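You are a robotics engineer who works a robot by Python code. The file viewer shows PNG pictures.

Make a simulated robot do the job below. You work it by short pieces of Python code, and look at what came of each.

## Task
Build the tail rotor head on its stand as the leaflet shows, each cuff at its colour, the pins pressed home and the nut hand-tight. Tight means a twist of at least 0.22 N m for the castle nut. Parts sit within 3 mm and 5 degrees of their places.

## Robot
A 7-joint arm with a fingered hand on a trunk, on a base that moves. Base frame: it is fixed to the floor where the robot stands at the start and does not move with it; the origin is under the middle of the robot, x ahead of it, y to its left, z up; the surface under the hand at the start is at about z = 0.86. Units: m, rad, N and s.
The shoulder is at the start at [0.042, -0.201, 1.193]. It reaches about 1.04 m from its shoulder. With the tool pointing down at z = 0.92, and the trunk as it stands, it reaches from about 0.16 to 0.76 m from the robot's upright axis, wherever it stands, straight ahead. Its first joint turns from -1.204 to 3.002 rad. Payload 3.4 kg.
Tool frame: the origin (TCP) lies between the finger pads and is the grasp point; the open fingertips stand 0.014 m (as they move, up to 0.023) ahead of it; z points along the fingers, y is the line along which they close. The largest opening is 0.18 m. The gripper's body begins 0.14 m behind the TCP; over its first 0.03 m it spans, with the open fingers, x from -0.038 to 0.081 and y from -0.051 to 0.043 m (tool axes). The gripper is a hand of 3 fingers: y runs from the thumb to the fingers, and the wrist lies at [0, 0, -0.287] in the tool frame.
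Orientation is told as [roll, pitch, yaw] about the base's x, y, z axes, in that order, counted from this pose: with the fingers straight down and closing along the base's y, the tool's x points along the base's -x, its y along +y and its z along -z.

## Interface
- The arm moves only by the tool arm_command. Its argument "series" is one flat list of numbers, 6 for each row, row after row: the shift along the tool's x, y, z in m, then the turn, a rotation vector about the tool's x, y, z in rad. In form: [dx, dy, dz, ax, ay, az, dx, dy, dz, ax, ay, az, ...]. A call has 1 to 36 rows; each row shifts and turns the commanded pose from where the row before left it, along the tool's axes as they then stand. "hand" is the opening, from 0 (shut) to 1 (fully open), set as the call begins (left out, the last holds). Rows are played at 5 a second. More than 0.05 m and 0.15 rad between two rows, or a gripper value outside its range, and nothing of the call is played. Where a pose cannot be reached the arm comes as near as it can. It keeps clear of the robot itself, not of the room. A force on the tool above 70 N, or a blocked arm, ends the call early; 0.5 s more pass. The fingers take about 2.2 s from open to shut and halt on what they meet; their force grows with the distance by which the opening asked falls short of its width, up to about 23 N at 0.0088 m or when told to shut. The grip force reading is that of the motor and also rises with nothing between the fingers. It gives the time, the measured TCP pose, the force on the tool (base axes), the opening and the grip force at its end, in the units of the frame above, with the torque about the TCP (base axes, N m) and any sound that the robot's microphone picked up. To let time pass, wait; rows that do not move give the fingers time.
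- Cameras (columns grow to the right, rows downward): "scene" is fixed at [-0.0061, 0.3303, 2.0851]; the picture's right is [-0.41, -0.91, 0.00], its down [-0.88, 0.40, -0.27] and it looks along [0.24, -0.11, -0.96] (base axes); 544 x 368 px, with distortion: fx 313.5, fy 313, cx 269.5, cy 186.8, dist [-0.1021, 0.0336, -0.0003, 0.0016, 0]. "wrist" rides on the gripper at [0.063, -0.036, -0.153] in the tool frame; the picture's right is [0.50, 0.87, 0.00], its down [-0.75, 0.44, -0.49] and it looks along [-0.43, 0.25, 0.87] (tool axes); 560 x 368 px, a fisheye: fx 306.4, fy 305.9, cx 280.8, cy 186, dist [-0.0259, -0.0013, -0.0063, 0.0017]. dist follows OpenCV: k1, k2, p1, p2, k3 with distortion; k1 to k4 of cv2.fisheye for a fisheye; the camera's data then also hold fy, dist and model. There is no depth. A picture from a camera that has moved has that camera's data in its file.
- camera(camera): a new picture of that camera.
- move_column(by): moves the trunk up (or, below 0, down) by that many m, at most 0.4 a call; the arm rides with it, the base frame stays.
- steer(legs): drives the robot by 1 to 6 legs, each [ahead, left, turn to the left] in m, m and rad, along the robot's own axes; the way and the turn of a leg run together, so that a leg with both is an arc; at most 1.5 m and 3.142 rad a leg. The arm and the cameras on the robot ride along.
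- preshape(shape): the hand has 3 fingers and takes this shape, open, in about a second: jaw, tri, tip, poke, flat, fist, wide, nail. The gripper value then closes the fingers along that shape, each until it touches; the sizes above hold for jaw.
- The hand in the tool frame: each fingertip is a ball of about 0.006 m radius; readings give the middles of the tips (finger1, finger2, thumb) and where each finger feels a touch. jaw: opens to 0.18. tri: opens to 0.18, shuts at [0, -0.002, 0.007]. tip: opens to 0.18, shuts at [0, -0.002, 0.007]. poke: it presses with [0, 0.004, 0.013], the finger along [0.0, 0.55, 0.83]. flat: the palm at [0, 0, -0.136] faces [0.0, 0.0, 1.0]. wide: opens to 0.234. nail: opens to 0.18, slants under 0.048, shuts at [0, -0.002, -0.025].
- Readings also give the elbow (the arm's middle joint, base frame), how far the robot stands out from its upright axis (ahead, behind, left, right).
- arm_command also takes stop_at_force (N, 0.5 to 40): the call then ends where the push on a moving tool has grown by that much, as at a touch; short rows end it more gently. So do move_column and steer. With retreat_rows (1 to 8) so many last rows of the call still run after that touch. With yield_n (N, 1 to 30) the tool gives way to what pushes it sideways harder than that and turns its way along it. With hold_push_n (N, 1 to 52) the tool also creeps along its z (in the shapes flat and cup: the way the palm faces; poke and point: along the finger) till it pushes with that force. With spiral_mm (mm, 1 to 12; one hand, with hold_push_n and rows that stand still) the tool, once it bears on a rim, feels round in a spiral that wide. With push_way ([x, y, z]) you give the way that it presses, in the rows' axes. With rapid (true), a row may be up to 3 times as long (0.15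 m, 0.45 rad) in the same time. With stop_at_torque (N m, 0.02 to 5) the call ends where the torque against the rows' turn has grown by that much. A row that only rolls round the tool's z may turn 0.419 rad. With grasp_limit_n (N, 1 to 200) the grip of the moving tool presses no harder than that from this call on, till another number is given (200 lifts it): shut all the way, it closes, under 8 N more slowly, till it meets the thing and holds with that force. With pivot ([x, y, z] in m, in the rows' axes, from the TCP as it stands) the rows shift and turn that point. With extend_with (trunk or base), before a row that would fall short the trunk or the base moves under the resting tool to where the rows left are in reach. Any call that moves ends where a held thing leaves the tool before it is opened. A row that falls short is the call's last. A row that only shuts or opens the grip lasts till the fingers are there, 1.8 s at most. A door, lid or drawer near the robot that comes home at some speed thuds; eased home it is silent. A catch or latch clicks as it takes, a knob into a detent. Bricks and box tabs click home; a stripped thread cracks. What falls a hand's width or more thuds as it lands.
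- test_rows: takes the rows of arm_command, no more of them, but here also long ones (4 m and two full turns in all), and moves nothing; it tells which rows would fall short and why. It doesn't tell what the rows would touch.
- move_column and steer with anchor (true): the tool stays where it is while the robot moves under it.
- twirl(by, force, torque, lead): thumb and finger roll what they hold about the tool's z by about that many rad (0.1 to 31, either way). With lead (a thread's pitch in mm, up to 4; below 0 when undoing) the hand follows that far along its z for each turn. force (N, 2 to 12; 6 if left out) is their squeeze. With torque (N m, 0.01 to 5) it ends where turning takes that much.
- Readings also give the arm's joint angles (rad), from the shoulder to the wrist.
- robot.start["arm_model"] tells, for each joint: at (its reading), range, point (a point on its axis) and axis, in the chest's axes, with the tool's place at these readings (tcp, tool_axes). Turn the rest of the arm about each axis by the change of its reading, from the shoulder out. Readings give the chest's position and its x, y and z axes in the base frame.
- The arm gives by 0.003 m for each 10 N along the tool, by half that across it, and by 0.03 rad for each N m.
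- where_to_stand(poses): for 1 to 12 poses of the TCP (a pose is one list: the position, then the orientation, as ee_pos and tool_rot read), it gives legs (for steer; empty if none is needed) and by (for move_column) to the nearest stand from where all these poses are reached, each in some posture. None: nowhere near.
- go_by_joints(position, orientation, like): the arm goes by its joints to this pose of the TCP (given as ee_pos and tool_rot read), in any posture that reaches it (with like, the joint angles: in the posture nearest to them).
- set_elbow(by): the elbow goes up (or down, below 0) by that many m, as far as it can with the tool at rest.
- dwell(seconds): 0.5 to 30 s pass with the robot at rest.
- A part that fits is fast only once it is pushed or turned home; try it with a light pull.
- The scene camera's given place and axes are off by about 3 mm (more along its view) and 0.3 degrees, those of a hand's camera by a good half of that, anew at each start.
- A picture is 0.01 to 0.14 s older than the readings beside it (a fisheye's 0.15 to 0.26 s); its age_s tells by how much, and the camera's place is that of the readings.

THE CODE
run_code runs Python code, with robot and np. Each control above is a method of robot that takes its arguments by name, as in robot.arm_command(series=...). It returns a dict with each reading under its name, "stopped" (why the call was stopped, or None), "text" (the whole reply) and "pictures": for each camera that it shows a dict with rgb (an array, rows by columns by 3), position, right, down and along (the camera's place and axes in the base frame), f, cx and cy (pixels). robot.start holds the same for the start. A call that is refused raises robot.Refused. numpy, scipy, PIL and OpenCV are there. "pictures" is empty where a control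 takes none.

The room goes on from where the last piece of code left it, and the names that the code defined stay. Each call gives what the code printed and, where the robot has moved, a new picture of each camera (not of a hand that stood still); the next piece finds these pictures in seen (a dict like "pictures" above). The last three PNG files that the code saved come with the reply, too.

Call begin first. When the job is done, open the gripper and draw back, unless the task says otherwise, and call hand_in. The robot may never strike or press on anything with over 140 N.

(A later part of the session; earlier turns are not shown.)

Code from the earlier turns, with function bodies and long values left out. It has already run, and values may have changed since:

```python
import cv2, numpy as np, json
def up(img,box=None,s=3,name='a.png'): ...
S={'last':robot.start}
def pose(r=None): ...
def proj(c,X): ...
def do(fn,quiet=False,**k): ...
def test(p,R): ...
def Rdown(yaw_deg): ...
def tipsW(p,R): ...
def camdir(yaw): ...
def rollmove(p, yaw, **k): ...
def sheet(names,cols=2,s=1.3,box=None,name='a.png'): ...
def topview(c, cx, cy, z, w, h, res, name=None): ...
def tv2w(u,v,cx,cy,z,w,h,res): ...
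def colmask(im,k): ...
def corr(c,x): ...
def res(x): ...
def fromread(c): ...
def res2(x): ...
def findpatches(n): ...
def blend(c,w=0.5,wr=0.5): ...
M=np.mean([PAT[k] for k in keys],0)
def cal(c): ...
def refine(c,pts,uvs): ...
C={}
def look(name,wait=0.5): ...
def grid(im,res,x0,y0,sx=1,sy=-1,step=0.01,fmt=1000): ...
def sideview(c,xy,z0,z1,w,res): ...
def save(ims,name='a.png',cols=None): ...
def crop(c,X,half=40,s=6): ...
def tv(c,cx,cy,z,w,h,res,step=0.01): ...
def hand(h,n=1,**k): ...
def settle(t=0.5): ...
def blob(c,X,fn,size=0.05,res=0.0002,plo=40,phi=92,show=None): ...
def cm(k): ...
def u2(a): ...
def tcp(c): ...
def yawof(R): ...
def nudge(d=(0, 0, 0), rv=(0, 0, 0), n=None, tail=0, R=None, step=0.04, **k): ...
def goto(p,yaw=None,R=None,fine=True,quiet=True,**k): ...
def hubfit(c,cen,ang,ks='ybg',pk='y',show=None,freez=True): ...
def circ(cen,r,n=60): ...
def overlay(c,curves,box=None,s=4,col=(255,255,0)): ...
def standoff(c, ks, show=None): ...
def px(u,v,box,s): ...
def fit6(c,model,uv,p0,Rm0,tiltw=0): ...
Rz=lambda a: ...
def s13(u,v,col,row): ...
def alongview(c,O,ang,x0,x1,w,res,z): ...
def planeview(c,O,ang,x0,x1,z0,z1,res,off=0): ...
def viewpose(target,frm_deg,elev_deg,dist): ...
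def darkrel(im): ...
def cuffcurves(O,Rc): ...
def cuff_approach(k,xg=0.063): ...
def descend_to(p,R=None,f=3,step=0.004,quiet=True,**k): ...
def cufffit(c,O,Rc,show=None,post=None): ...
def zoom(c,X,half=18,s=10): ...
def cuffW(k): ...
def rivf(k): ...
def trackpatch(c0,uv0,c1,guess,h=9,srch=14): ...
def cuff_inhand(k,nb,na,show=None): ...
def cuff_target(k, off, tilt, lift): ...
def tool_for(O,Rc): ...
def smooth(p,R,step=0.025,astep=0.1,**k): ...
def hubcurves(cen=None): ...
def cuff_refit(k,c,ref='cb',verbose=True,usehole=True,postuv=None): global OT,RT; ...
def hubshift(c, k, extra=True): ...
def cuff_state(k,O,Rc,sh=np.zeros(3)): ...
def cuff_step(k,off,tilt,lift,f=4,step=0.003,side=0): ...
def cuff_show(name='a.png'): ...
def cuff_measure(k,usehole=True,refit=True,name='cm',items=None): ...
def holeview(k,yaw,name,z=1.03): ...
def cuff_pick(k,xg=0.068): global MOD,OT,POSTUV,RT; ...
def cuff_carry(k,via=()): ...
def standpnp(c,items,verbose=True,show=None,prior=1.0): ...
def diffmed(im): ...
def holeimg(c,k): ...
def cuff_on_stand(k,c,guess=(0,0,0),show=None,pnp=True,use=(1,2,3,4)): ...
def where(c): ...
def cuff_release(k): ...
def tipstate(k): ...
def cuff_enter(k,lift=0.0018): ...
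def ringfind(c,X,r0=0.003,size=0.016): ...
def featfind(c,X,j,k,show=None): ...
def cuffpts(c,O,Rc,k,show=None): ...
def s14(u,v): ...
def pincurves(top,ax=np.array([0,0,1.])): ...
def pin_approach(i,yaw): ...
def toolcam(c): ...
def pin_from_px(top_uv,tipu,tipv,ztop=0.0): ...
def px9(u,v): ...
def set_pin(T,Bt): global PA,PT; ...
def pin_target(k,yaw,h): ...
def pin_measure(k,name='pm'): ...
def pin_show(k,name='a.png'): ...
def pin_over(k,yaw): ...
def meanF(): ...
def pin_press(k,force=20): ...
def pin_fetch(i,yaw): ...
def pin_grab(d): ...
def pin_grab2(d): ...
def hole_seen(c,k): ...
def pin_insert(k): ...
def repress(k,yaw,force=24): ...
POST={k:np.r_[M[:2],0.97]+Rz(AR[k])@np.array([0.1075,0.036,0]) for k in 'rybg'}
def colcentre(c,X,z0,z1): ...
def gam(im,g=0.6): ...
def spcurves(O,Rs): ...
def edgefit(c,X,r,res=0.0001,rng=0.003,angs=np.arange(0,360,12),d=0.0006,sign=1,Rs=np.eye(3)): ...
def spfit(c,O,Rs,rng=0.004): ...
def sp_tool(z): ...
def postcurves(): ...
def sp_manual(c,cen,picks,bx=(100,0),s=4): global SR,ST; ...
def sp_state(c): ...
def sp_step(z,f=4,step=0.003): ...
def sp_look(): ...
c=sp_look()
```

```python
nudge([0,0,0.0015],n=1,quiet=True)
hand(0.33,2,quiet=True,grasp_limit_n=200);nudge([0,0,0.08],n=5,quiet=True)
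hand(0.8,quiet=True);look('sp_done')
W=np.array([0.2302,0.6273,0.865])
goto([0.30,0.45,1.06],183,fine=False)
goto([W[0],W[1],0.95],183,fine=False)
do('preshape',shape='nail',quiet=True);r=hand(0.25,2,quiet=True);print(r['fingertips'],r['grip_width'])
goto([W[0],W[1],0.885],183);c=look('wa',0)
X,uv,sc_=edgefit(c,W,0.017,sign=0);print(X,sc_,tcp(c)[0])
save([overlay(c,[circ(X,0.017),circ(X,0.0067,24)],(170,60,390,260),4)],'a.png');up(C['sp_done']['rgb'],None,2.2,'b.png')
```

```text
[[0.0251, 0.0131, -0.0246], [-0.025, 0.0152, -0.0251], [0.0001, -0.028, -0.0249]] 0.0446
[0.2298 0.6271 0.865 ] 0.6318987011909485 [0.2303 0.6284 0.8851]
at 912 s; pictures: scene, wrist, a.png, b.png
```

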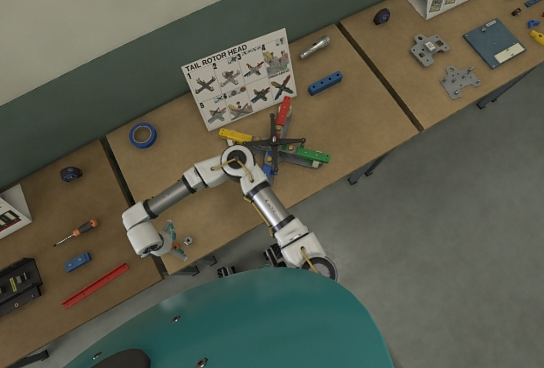

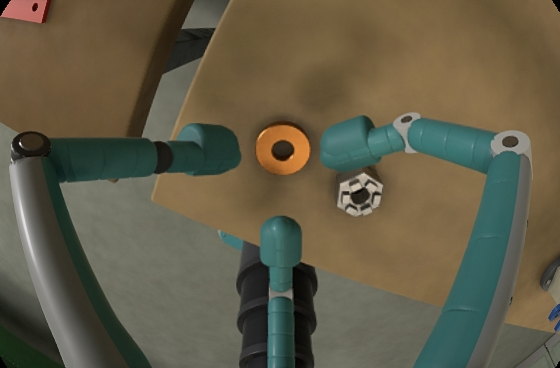

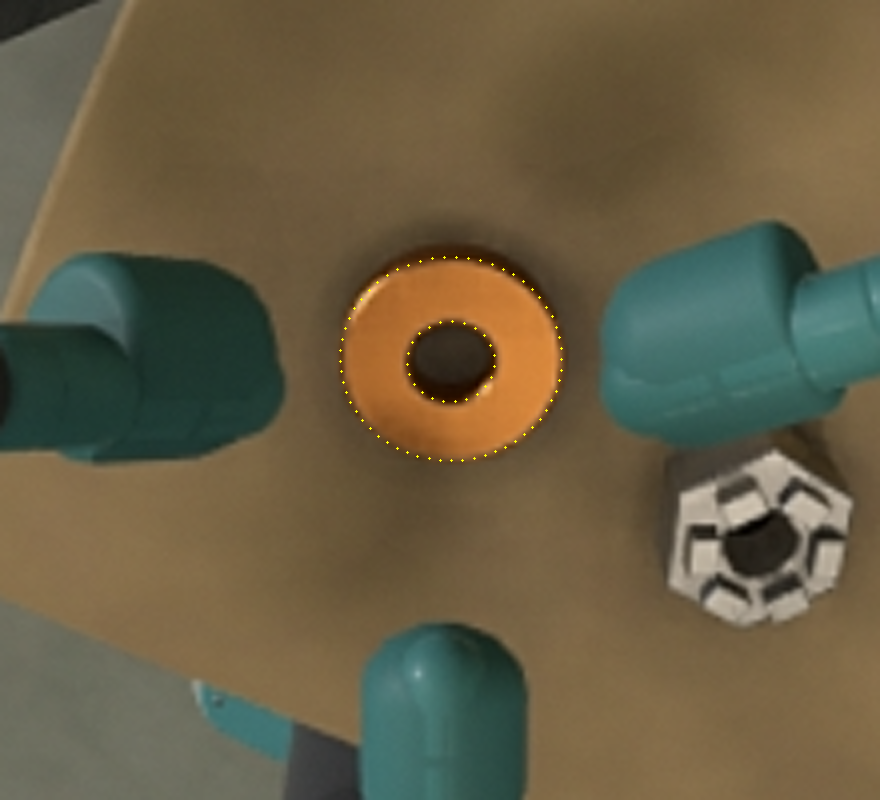

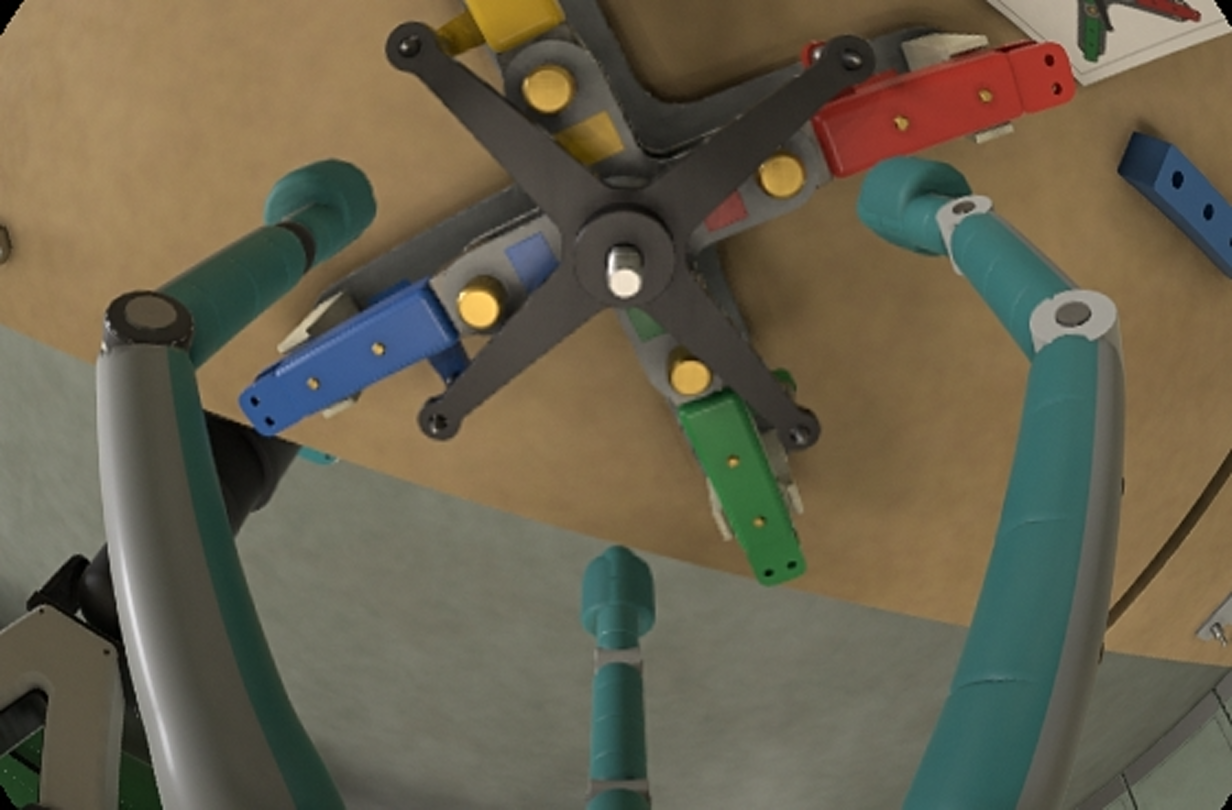

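```python
W=X.copy()
r=descend_to([W[0],W[1],0.856],Rdown(183),f=3,step=0.004)
c=look('wb');print(tcp(c)[0])
p,R=tcp(c)
r=nudge([W[0]-p[0],W[1]-p[1],-0.022],n=14,stop_at_force=3,R=R)
c=look('wb');print(tcp(c)[0],meanF())
save([overlay(c,[circ(W,0.017),circ(W,0.0067,24)],(170,80,390,280),4)],'a.png')
```

```text
[0.2293 0.6278 0.856 ]
t 918.7 pos [0.2296, 0.627, 0.8417] rot [-0.005, -0.008, -3.088] F [0.1, -0.4, 1.9] T [0.05, -0.02, -0.03] w 0.0449 gf 0.0 stop stopped in row 12: the force on the tool changed by as much as was asked; the commanded pose now lies on the row's line, as far along as the tool got
   | touch: [-, -, [0.0017, -0.0299, -0.0177]]
   | joints allow a turn about the tool's z of: [2.967, -2.967]
   | stopped in row 12: the force on the tool changed by as much as was asked; the commanded pose now lies on the row's line, as far along as the tool got
[0.2287 0.6271 0.8426] [ 0.36 -0.37  1.65]
at 919 s; pictures: scene, wrist, a.png
```

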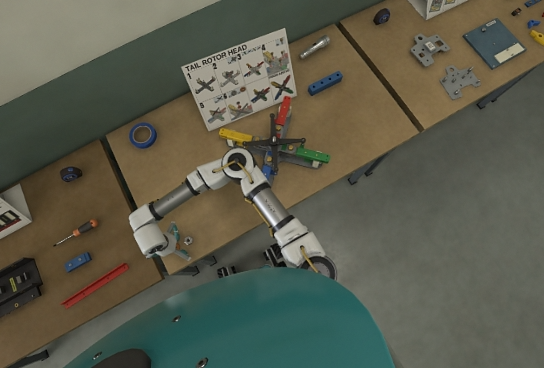

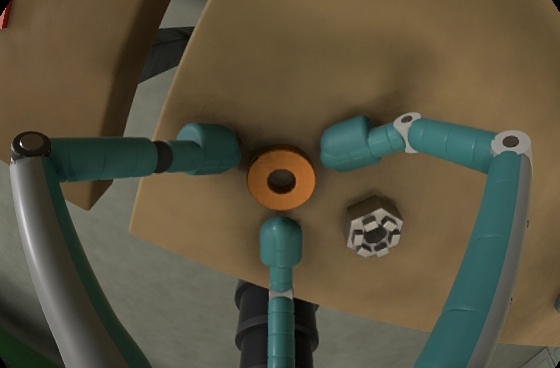

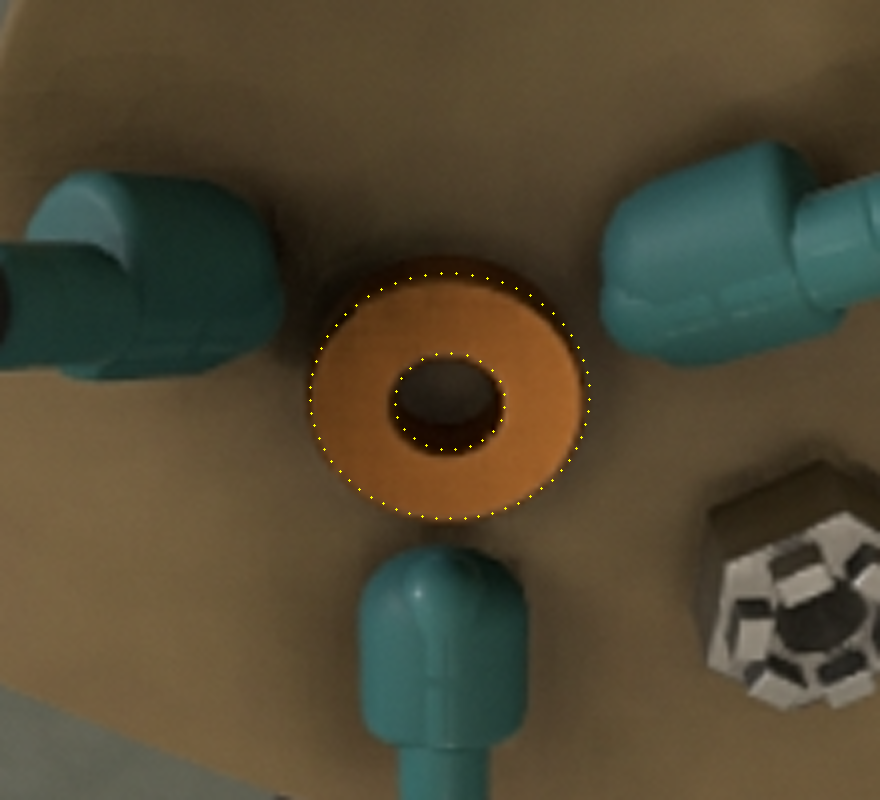

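```python
r=hand(0,8,grasp_limit_n=5,hold_push_n=3)
print(r['text'])
```

```text
t 922.1 pos [0.2276, 0.6284, 0.8411] rot [-0.007, -0.009, -3.09] F [-0.9, 1.6, 2.1] T [0.03, 0.0, -0.01] w 0.0289 gf 5.3 stop None
   | mean force: [0.39, 0.75, 2.86]
   | touch: [[0.0137, 0.0092, -0.0246], [-0.0154, 0.0084, -0.0256], [-0.0008, -0.0172, -0.0227]]
   | joints allow a turn about the tool's z of: [2.967, -2.967]
t: 922.1
ee_pos: [0.2276, 0.6284, 0.8411]
tool_rot: [-0.007, -0.009, -3.09]
force: [-0.9, 1.6, 2.1]
mean force: [0.39, 0.75, 2.86]
ft_torque: [0.03, 0.0, -0.01]
grip_width: 0.0289
gripper_force: 5.3
shape: nail
fingertips: [[0.0181, 0.0098, -0.0246], [-0.0183, 0.0114, -0.025], [0.0005, -0.0197, -0.0252]]
touch: [[0.0137, 0.0092, -0.0246], [-0.0154, 0.0084, -0.0256], [-0.0008, -0.0172, -0.0227]]
joint angles: [1.611, -0.087, -1.71, 1.632, -1.606, 1.431, 0.099]
elbow: [0.3155, 0.2845, 1.1802]
joints allow a turn about the tool's z of: [2.967, -2.967]
trunk travel left (down, up): [-0.302, 0.24]
robot x, y, heading: [-0.1071, 0.4218, -0.002]
stands out: [0.488, 0.278, 0.303, 0.271]
chest position: [-0.0832, 0.4195, 1.1956]
chest axes: [[0.9973, -0.0014, -0.0732], [0.0015, 1.0, 0.0008], [0.0732, -0.0009, 0.9973]]
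at 922 s; pictures: scene, wrist
```

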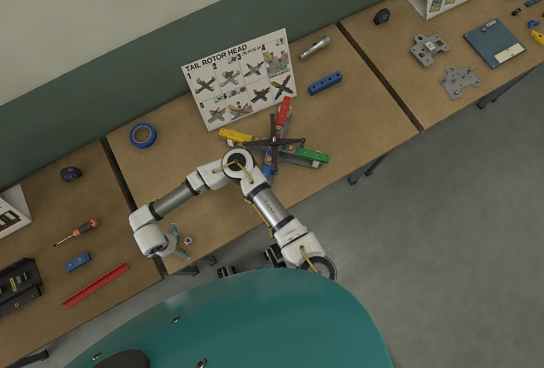

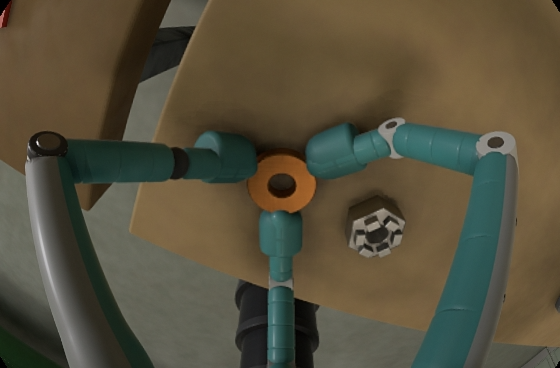

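```python
r=nudge((0,0,0.024),n=3)
c=look('w1')
print(S['last']['text'])
p,R=tcp(c);print(p,yawof(R))
save([overlay(c,[],(200,110,380,270),5)],'a.png')
```

```text
t 923.2 pos [0.2268, 0.6275, 0.8636] rot [-0.007, -0.007, -3.089] F [0.6, 0.9, -0.3] T [-0.02, -0.04, -0.04] w 0.0286 gf 4.7 stop None
   | touch: [[0.0143, 0.0109, -0.0257], [-0.015, 0.0075, -0.0253], [-0.0012, -0.0152, -0.0248]]
   | joints allow a turn about the tool's z of: [2.793, -2.967]
t: 923.7
ee_pos: [0.227, 0.6275, 0.8638]
tool_rot: [-0.007, -0.007, -3.09]
force: [-0.4, 1.0, -0.7]
mean force: [-0.25, -0.31, -0.26]
ft_torque: [0.01, -0.01, 0.03]
grip_width: 0.0286
gripper_force: 4.7
shape: nail
fingertips: [[0.0181, 0.0098, -0.0246], [-0.0183, 0.0114, -0.025], [0.0005, -0.0197, -0.0252]]
touch: [[0.0133, 0.0099, -0.0251], [-0.0148, 0.0076, -0.0255], [-0.0015, -0.0148, -0.0255]]
joint angles: [1.641, -0.086, -1.679, 1.642, -1.576, 1.459, 0.101]
elbow: [0.3114, 0.2824, 1.1887]
trunk travel left (down, up): [-0.302, 0.24]
robot x, y, heading: [-0.1071, 0.4218, -0.002]
stands out: [0.488, 0.278, 0.303, 0.271]
chest position: [-0.0829, 0.4194, 1.1956]
chest axes: [[0.9973, -0.0014, -0.0733], [0.0015, 1.0, 0.0009], [0.0733, -0.001, 0.9973]]
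[0.2276 0.6271 0.8643] -176.97118505686913
at 924 s; pictures: scene, wrist, a.png
```

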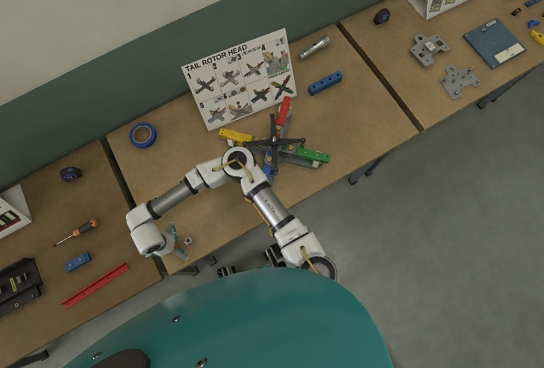

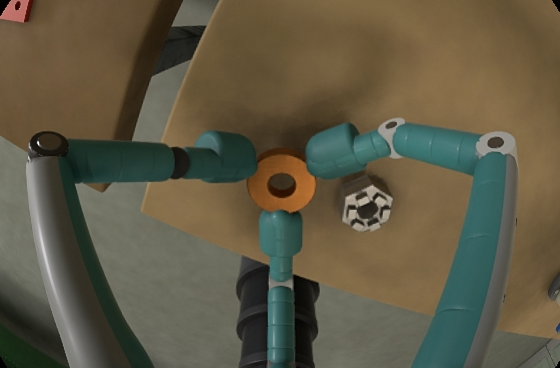

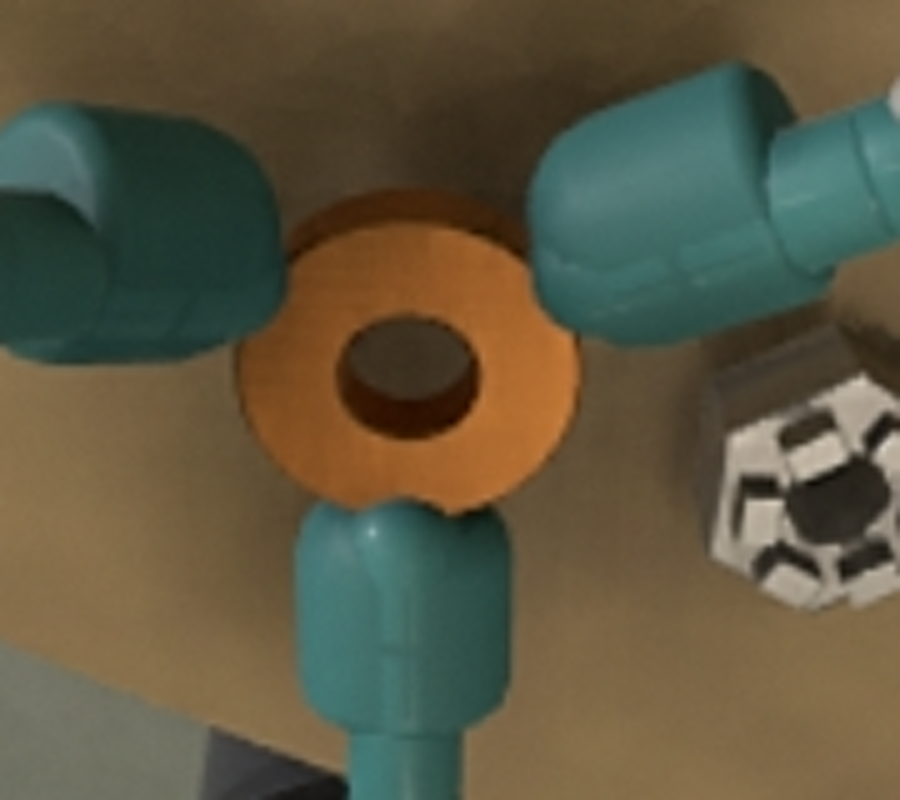

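```python
def wfit(c,z0):
    # fit outer rim and bore of washer top
    p,R=tcp(c);out=[]
    for dz in np.arange(0.019,0.030,0.001):
        X=p+R@np.array([0,0,-dz])
        a=edgefit(c,X,0.017,rng=0.003,sign=0,angs=np.arange(0,360,6));b=edgefit(c,a[0],0.0067,rng=0.001,sign=0)
        print(round(dz,3),(R.T@(a[0]-p)*1e3).round(1),round(a[2],3),(R.T@(b[0]-p)*1e3).round(1),round(b[2],3))
wfit(c,0)
p,R=tcp(c)
X=edgefit(c,p+R@np.array([0,0,-0.0245]),0.017,sign=0)[0]
save([overlay(c,[circ(X,0.017,60),circ(X,0.0067,30),circ(X-[0,0,0.006],0.0067,30),circ(X-[0,0,0.006],0.017,60)],(235,135,330,230),9)],'a.png')
```

```text
0.019 [ -3.3   2.1 -19. ] 0.525 [ -3.1   2.  -19. ] 0.711
0.02 [ -2.9   1.5 -20. ] 0.509 [ -2.7   1.7 -20. ] 0.739
0.021 [ -2.6   1.1 -21. ] 0.51 [ -2.3   1.4 -21. ] 0.766
0.022 [ -2.4   0.9 -22. ] 0.508 [ -1.8   1.1 -22. ] 0.791
0.023 [ -1.9   0.6 -23. ] 0.501 [ -1.2   0.8 -23. ] 0.814
0.024 [ -1.6   0.3 -24. ] 0.481 [ -0.8   0.6 -24. ] 0.834
0.025 [ -1.2  -0.3 -25. ] 0.464 [ -0.3   0.2 -25. ] 0.85
0.026 [ -0.7  -0.6 -26. ] 0.445 [  0.1  -0.1 -26. ] 0.863
0.027 [ -0.3  -1.2 -27. ] 0.425 [  0.6  -0.4 -27. ] 0.872
0.028 [  0.1  -1.6 -28. ] 0.408 [  1.1  -0.7 -28. ] 0.878
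0.029 [  0.4  -2.2 -29. ] 0.396 [  1.6  -1.  -29. ] 0.879
at 924 s; pictures: a.png
```

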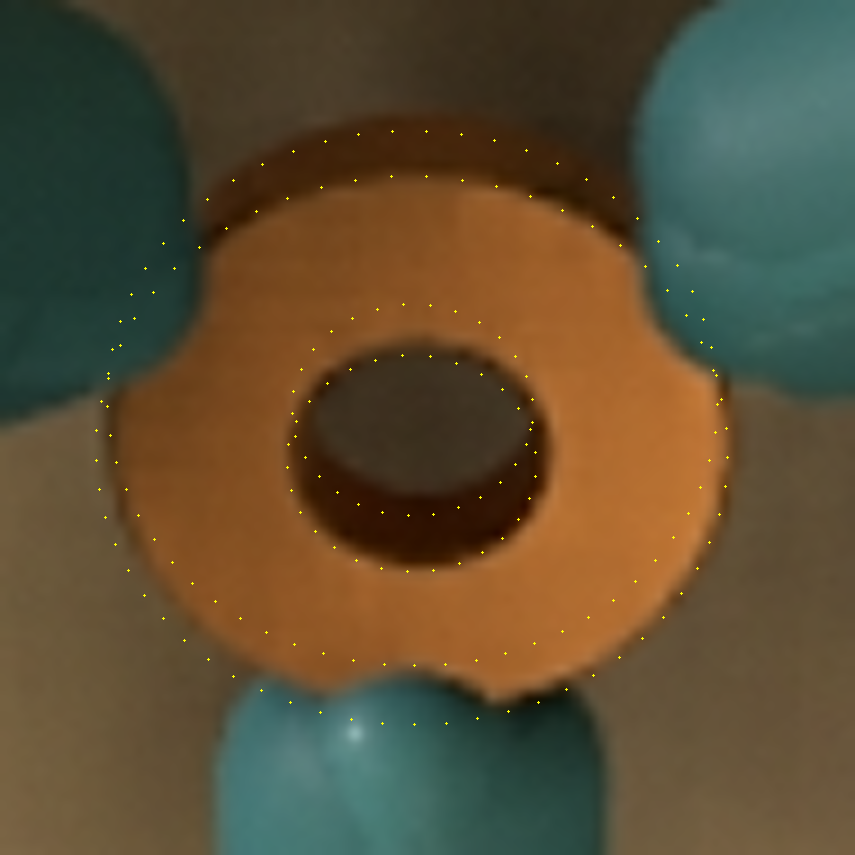

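```python
def wfit2(c,dz=0.024,show=True):
    p,R=tcp(c);X=p+R@np.array([0,0,-dz]);best=[]
    for r_ in np.arange(0.006,0.0076,0.0002):
        b=edgefit(c,X,r_,rng=0.003,sign=1,d=0.0004);best.append((b[2],r_,b[0]))
    s,rb,Xb=max(best,key=lambda t:t[0]);best=[]
    for r_ in np.arange(0.0150,0.0176,0.0002):
        b=edgefit(c,Xb,r_,rng=0.0008,sign=-1,d=0.0004,angs=np.arange(0,360,6));best.append((b[2],r_,b[0]))
    s2,ro,Xo=max(best,key=lambda t:t[0])
    print('bore',round(rb,4),(R.T@(Xb-p)*1e3).round(2),round(s,2),'rim',round(ro,4),(R.T@(Xo-p)*1e3).round(2),round(s2,2))
    return Xb,rb,Xo,ro
Xb,rb,Xo,ro=wfit2(c)
save([overlay(c,[circ(Xo,ro,60),circ(Xb,rb,30),circ(Xb-[0,0,0.006],rb,30),circ(Xo-[0,0,0.006],ro,60)],(235,135,330,230),9)],'a.png')
```

```text
bore 0.007 [ -0.93   0.45 -24.  ] 0.76 rim 0.0162 [ -0.73   0.56 -24.  ] 0.42
at 924 s; pictures: a.png
```

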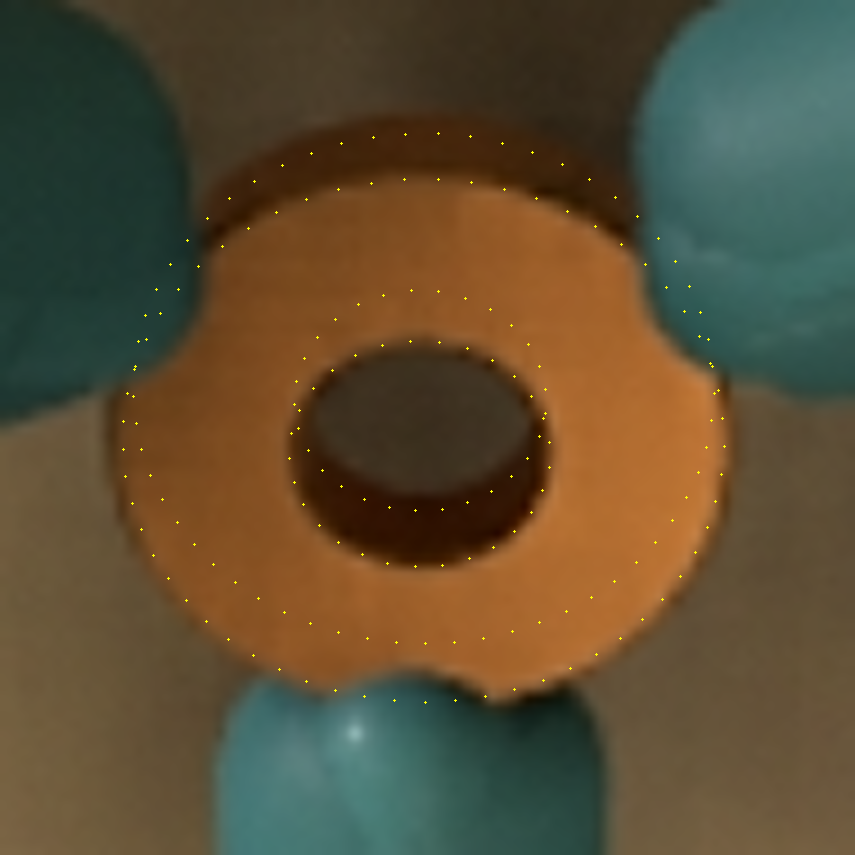

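```python
p,R=pose()
smooth([p[0],p[1],1.06],Rdown(183),step=0.02)
print(test([M[0],M[1],1.06],Rdown(176)))
smooth([M[0],M[1],1.06],Rdown(176),step=0.025)
settle(0.6)
goto([M[0],M[1],1.02],176)
c=look('w2');print(S['last']['text'])
Xb,rb,Xo,ro=wfit2(c,0.026)
save([overlay(c,postcurves()+[circ(Xb,rb,30)],(200,90,360,250),6)],'a.png')
```

```text
every row is in reach
fingertips at the last pose, as now bent (base frame): [[0.449, 0.1, 1.084], [0.413, 0.102, 1.084], [0.433, 0.131, 1.085]]
{'stopped': None, 'text': 'every row is in reach\nfingertips at the last pose, as now bent (base frame): [[0.449, 0.1, 1.084], [0.413, 0.102, 1.084], [0.433, 0.131, 1.085]]', 'every row is in reach': '', 'fingertips at the last pose, as now bent (base frame)': [[0.449, 0.1, 1.084], [0.413, 0.102, 1.084], [0.433, 0.131, 1.085]], 'pictures': {}}
t: 936.2
ee_pos: [0.433, 0.1137, 1.021]
tool_rot: [-0.003, 0.001, 3.077]
force: [-0.3, 0.1, -0.5]
mean force: [-0.2, -0.18, -0.56]
ft_torque: [0.0, 0.06, 0.02]
grip_width: 0.0285
gripper_force: 4.8
shape: nail
fingertips: [[0.0176, 0.0103, -0.0245], [-0.0179, 0.0101, -0.0247], [0.0002, -0.0196, -0.025]]
touch: [[0.0129, 0.0105, -0.0249], [-0.0159, 0.0081, -0.0247], [-0.001, -0.0143, -0.0248]]
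joint angles: [1.751, 1.03, -1.424, 1.588, -1.513, 1.81, -0.937]
elbow: [0.1549, -0.096, 1.2249]
trunk travel left (down, up): [-0.3, 0.242]
robot x, y, heading: [-0.1071, 0.4217, -0.002]
stands out: [0.628, 0.277, 0.27, 0.595]
chest position: [-0.0815, 0.4143, 1.1957]
chest axes: [[0.9974, -0.0011, -0.0726], [0.0015, 1.0, 0.0052], [0.0726, -0.0053, 0.9973]]
bore 0.007 [  0.76  -0.65 -26.  ] 0.56 rim 0.016 [  0.57  -0.44 -26.  ] 0.29
at 936 s; pictures: scene, wrist, a.png
```

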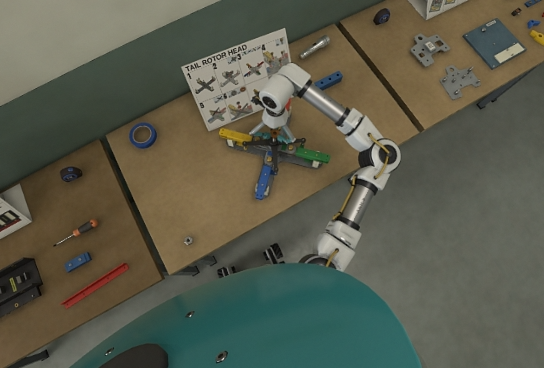

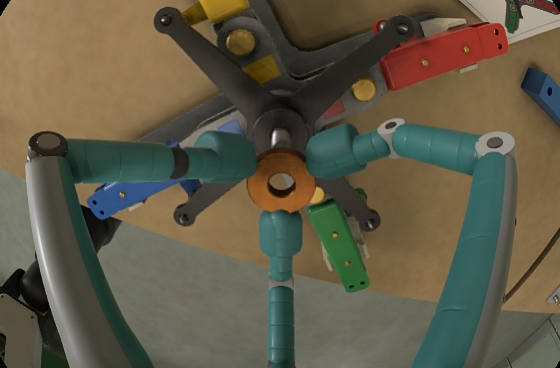

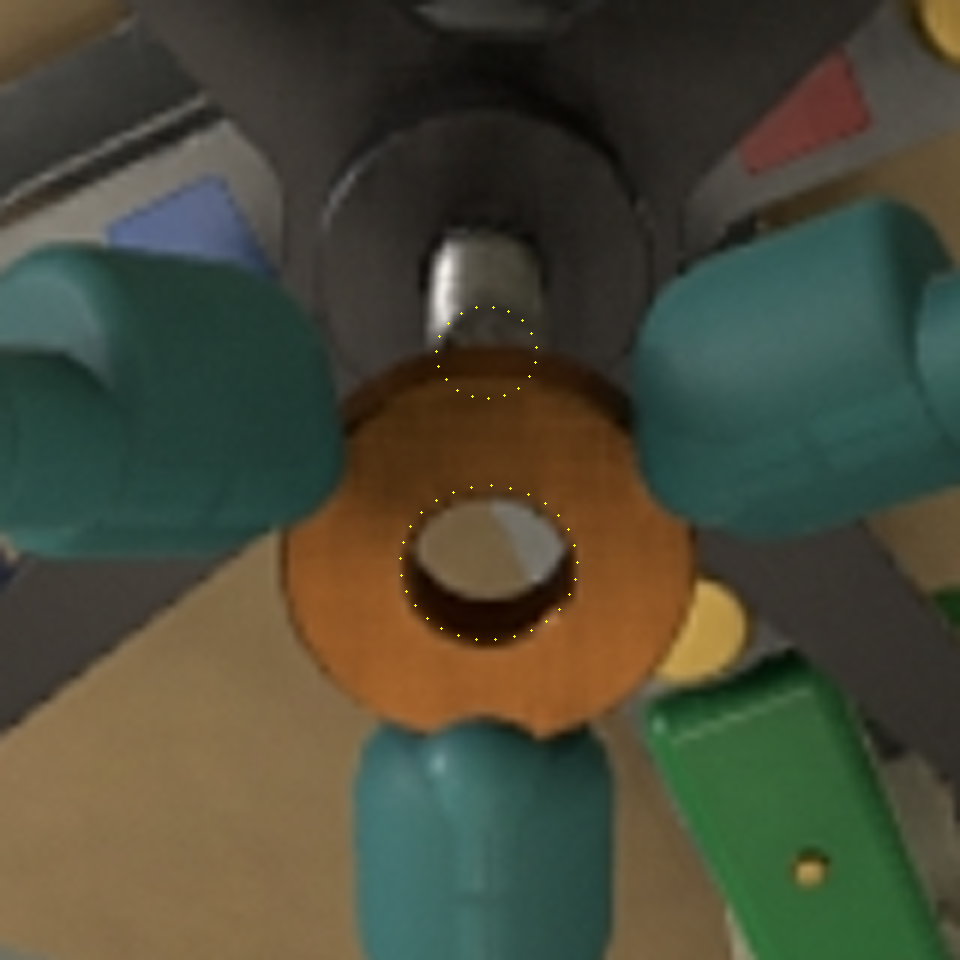

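```python
def postoff(c,verbose=True):
    o=[]
    for k in 'rgby':
        X=np.r_[POST[k][:2],0.974];uv=proj(c,X)
        o.append(zoom(c,X,14,10))
        cv2.circle(o[-1],(int((uv[0]-round(uv[0])+14.5)*10),int((uv[1]-round(uv[1])+14.5)*10)),3,(0,255,0),-1)
    return o
o1=postoff(c)
a=edgefit(c,[M[0],M[1],0.9775],0.019,rng=0.002,sign=0,angs=np.arange(0,360,6));print('boss',a[0]-[M[0],M[1],0])
goto([M[0],M[1],0.992],176)
c=look('w3');p,R=tcp(c);print(p,yawof(R),meanF())
save(o1+postoff(c),'b.png',4)
Wc=p+R@np.array([0.0001,-0.0001,-0.026]);print('washer',Wc)
save([overlay(c,postcurves()+[circ(Wc,0.007,30),circ([M[0],M[1],0.9775],0.019,60),circ([M[0],M[1],0.9775],0.006,30)],(230,110,330,230),8)],'a.png')
```

```text
boss [-0.0007  0.0003  0.9775]
[0.4318 0.1142 0.9942] 176.32668573098667 [ 0.06  0.09 -0.36]
washer [0.432  0.1143 1.0202]
at 940 s; pictures: scene, wrist, b.png, a.png
```

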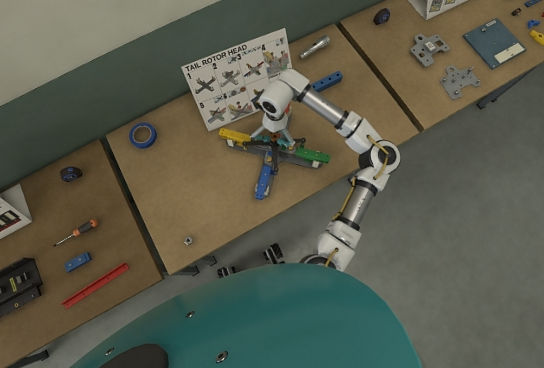

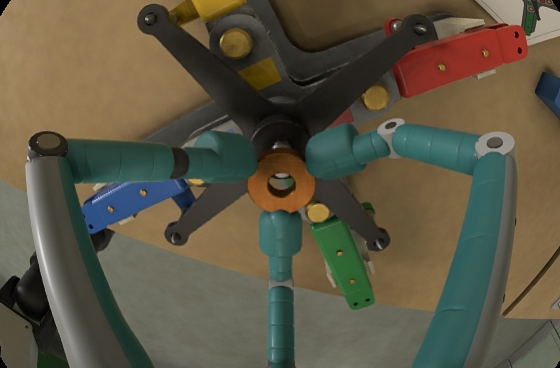

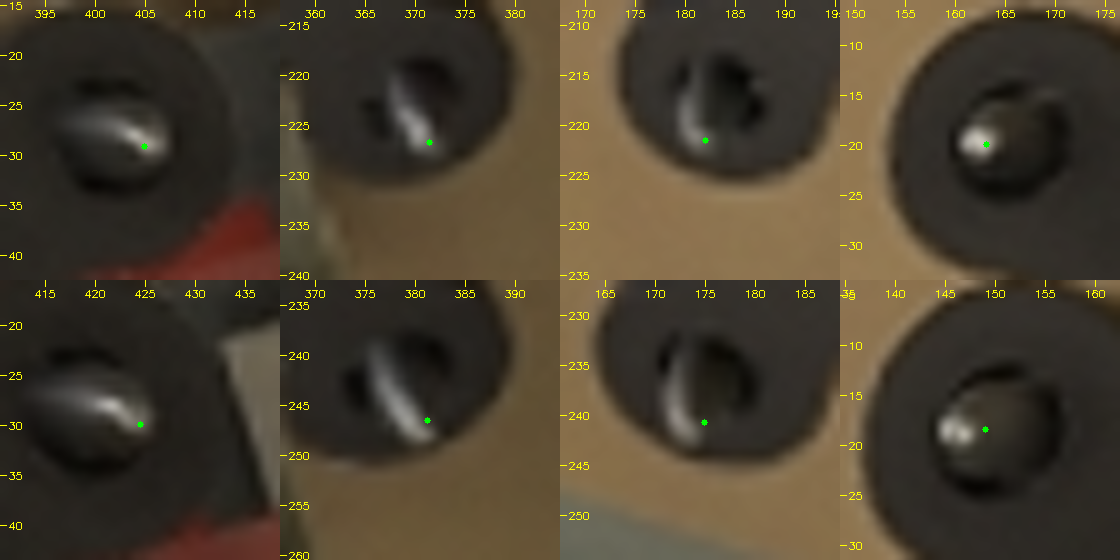

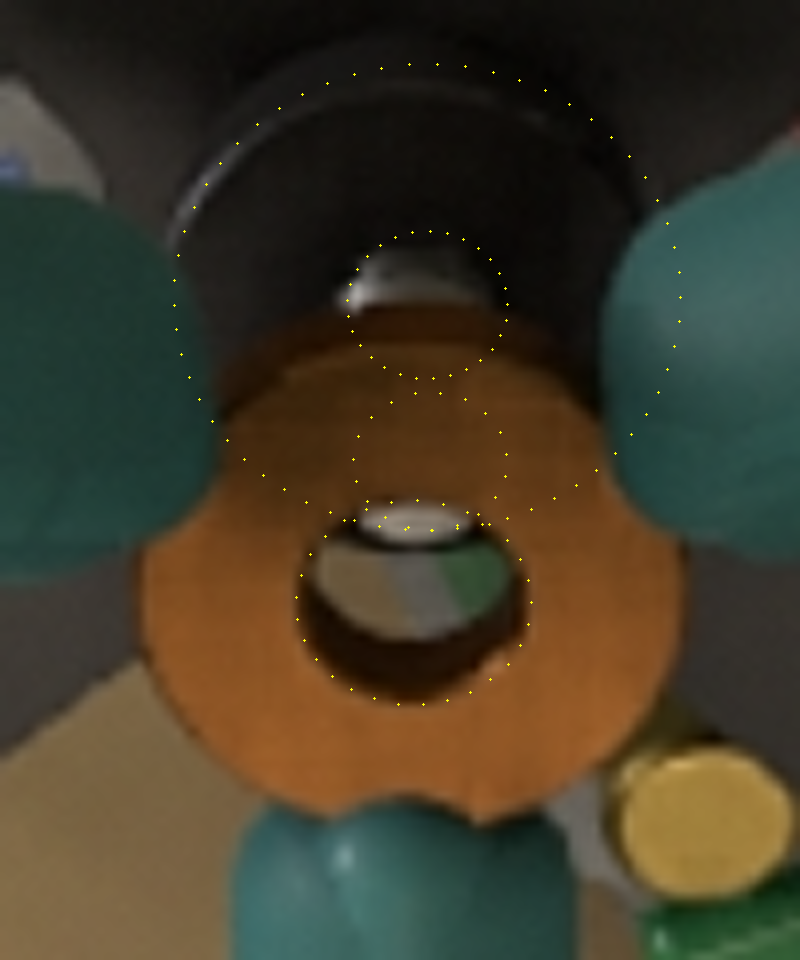

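```python
nudge((0.0008,0,-0.005),n=2,stop_at_force=2)
c=look('w4');p,R=tcp(c);print(p,yawof(R),meanF())
Wc=p+R@np.array([0.0001,-0.0001,-0.026]);print('washer',Wc)
save([overlay(c,postcurves()+[circ(Wc,0.007,30),circ([M[0],M[1],0.9775],0.019,60),circ([M[0],M[1],0.9775],0.006,30)],(230,110,330,230),8)],'a.png')
```

```text
t 940.7 pos [0.4321, 0.1153, 0.9882] rot [-0.002, -0.002, 3.079] F [0.5, 0.1, -1.3] T [0.01, 0.03, -0.02] w 0.0282 gf 5.1 stop None
   | touch: [[0.0122, 0.0099, -0.0239], [-0.0153, 0.0076, -0.0245], [-0.0007, -0.0148, -0.0244]]
   | joints allow a turn about the tool's z of: [3.84, -1.92]
[0.4321 0.1143 0.9882] 176.31300959968274 [ 0.09 -0.11 -0.79]
washer [0.4323 0.1144 1.0142]
at 941 s; pictures: scene, wrist, a.png
```

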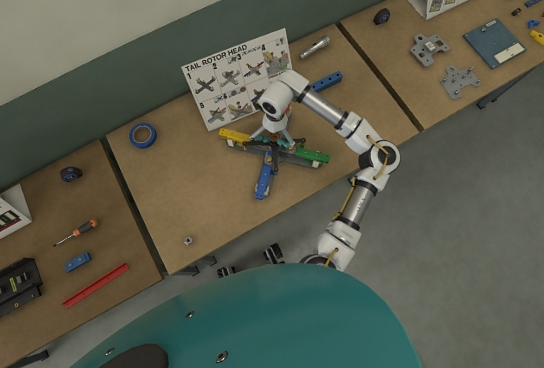

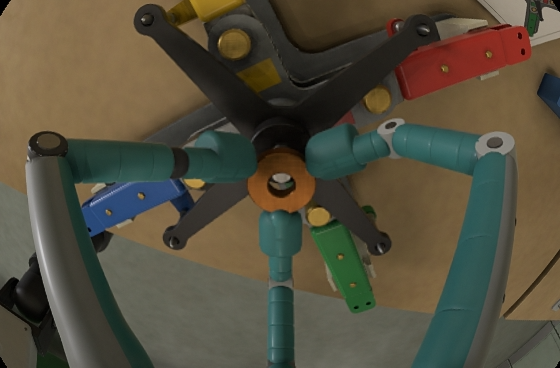

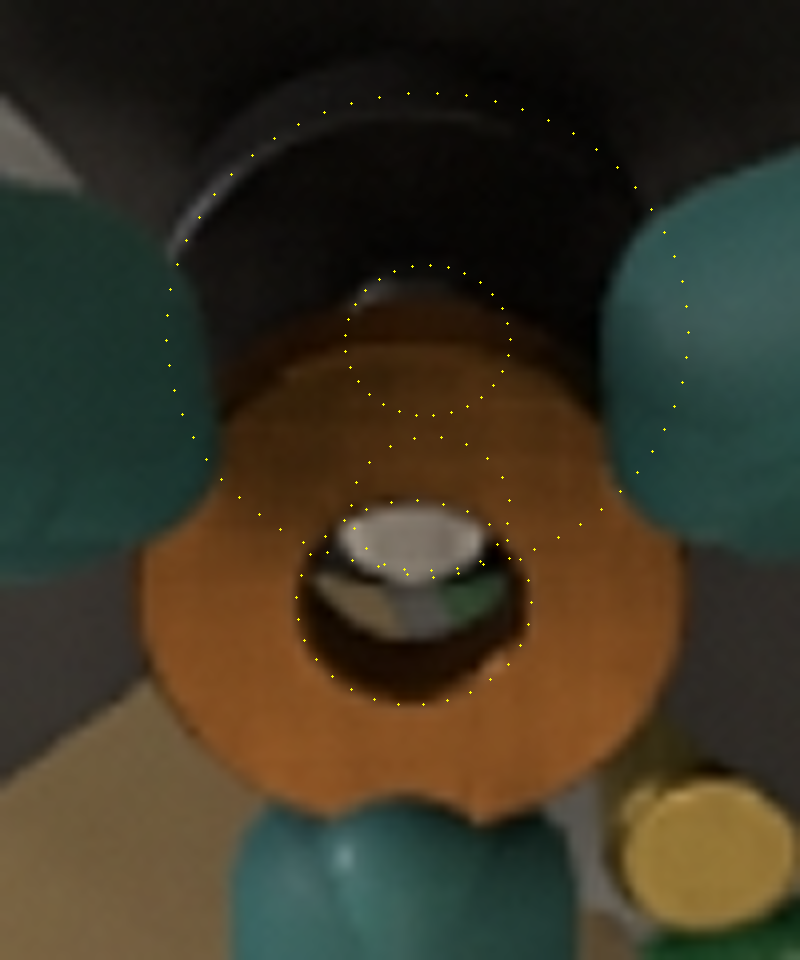

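```python
nudge((0.0009,0.0003,0),n=1,quiet=True);settle(0.5)
r=nudge((0,0,-0.012),n=6,stop_at_force=2)
c=look('w5');p,R=tcp(c);print(p,yawof(R),meanF())
Wc=p+R@np.array([0.0001,-0.0001,-0.026]);print('washer',Wc)
save([overlay(c,postcurves()+[circ(Wc,0.007,30)],(230,110,330,230),8)],'a.png')
```

```text
t 943.3 pos [0.4333, 0.1147, 0.9868] rot [0.0, -0.004, 3.079] F [0.8, 0.2, -0.8] T [-0.01, 0.04, 0.01] w 0.0282 gf 5.3 stop stopped in row 4: the force on the tool changed by as much as was asked; the commanded pose now lies on the row's line, as far along as the tool got
   | touch: [[0.014, 0.0093, -0.0238], [-0.0136, 0.0083, -0.0248], [-0.0003, -0.0163, -0.025]]
   | joints allow a turn about the tool's z of: [3.84, -1.92]
   | stopped in row 4: the force on the tool changed by as much as was asked; the commanded pose now lies on the row's line, as far along as the tool got
[0.4337 0.1144 0.9869] 176.32888834255854 [ 1.65  1.19 -1.03]
washer [0.4339 0.1144 1.0129]
at 944 s; pictures: scene, wrist, a.png
```

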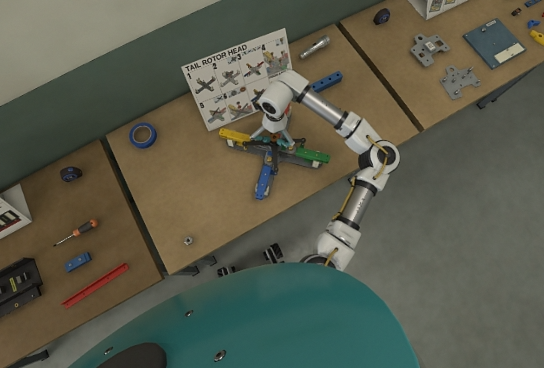

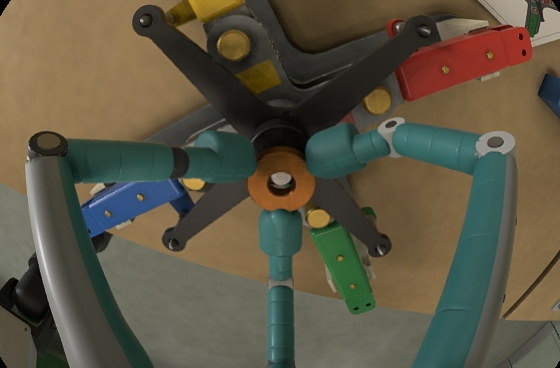

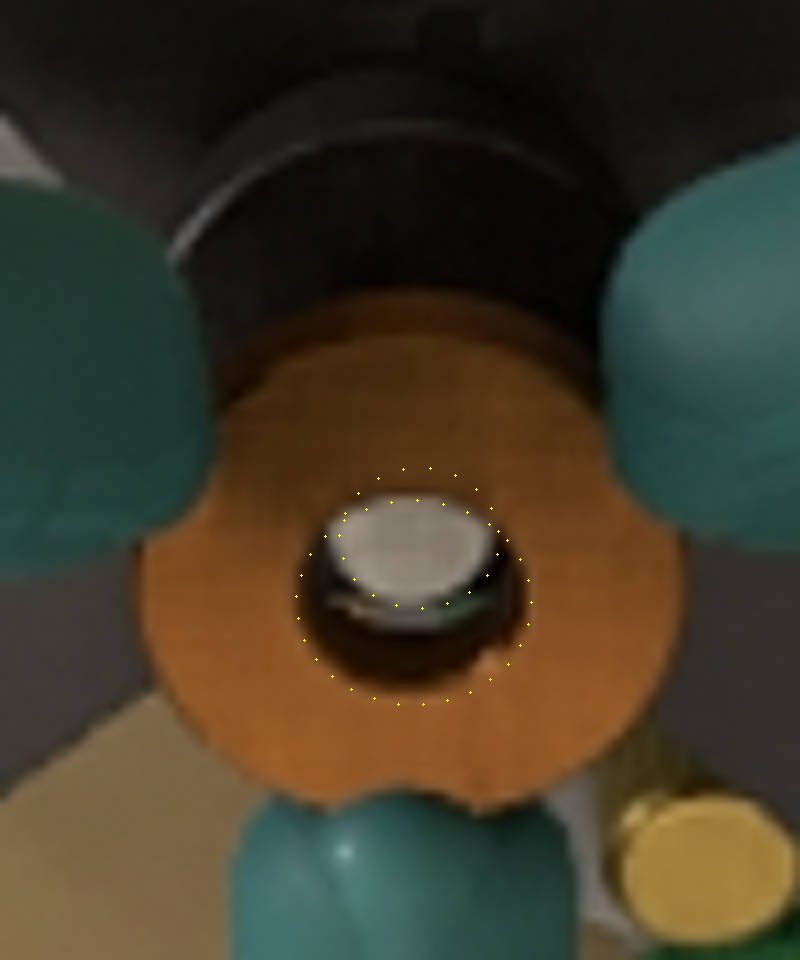

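```python
nudge((0.0011,0.0007,0),n=1,quiet=True);settle(0.6);print(meanF())
r=nudge((0,0,-0.010),n=5,stop_at_force=2)
c=look('w6');p,R=tcp(c);print(p,yawof(R),meanF())
Wc=p+R@np.array([0.0001,-0.0001,-0.026]);print('washer',Wc)
save([overlay(c,postcurves()+[circ(Wc,0.007,30)],(230,110,330,230),8)],'a.png')
```

```text
[ 0.01  0.06 -0.54]
t 946.6 pos [0.4339, 0.1149, 0.9767] rot [-0.002, -0.002, 3.079] F [-0.1, -0.6, -0.9] T [-0.02, 0.02, 0.02] w 0.0281 gf 5.0 stop None
   | touch: [[0.0136, 0.0102, -0.0237], [-0.0155, 0.0086, -0.0238], [-0.0007, -0.0159, -0.025]]
   | joints allow a turn about the tool's z of: [3.84, -1.92]
[0.4342 0.1147 0.9764] 176.3787666535414 [-0.11  0.09  0.06]
washer [0.4344 0.1147 1.0024]
at 947 s; pictures: scene, wrist, a.png
```

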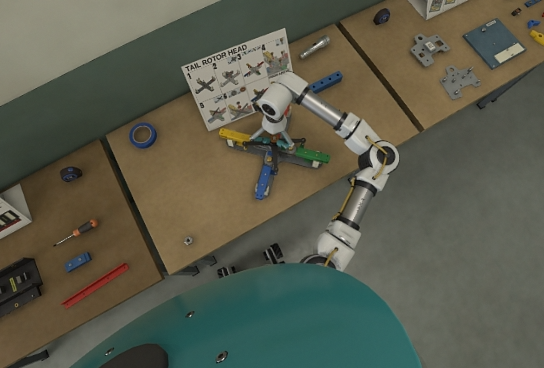

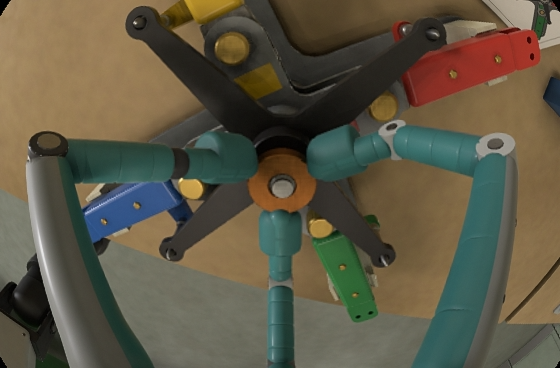

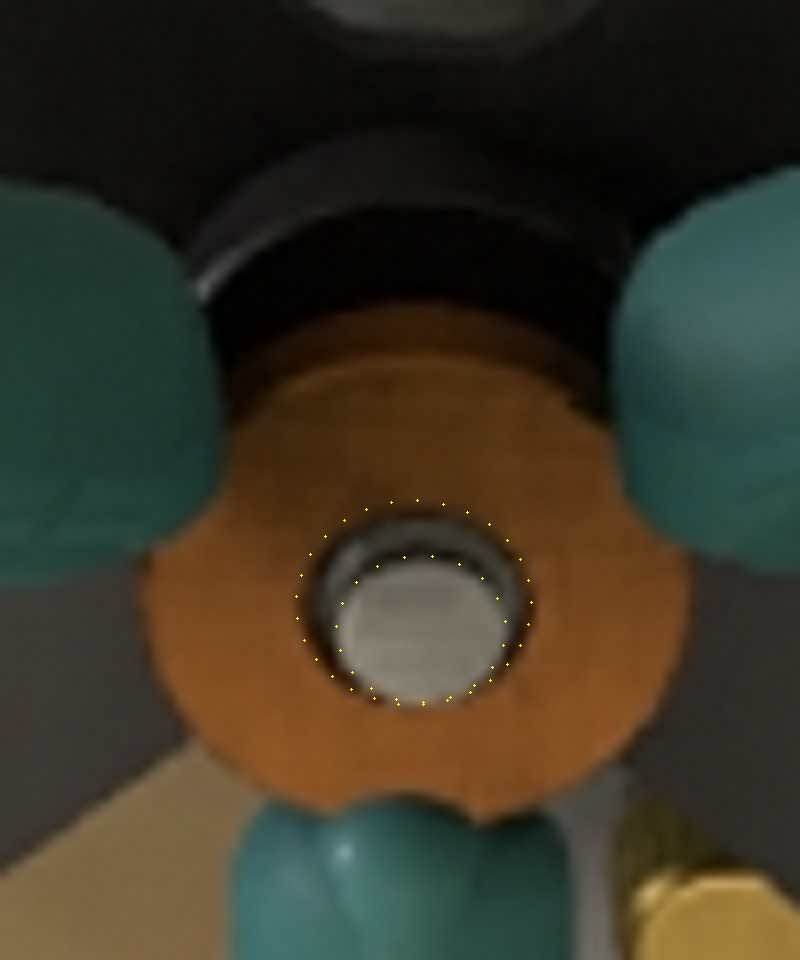

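```python
r=nudge((0,0,-0.021),n=10,stop_at_force=2.5)
c=look('w7');p,R=tcp(c);print(p,yawof(R),meanF())
Wc=p+R@np.array([0.0001,-0.0001,-0.026]);print('washer',Wc)
save([overlay(c,postcurves()+[circ(Wc,0.007,30)],(230,110,330,230),8)],'a.png')
```

```text
t 949.4 pos [0.4342, 0.116, 0.9646] rot [-0.002, -0.004, 3.079] F [1.6, -0.1, -0.1] T [-0.02, 0.03, -0.01] w 0.0284 gf 5.1 stop stopped in row 9: the force on the tool changed by as much as was asked; the commanded pose now lies on the row's line, as far along as the tool got
   | touch: [[0.0134, 0.01, -0.0243], [-0.0139, 0.0077, -0.0249], [-0.0013, -0.0151, -0.0248]]
   | joints allow a turn about the tool's z of: [3.84, -1.92]
   | stopped in row 9: the force on the tool changed by as much as was asked; the commanded pose now lies on the row's line, as far along as the tool got
[0.4337 0.1152 0.9649] 176.30439816630323 [0.53 0.14 0.23]
washer [0.4339 0.1152 0.9909]
at 950 s; pictures: scene, wrist, a.png
```

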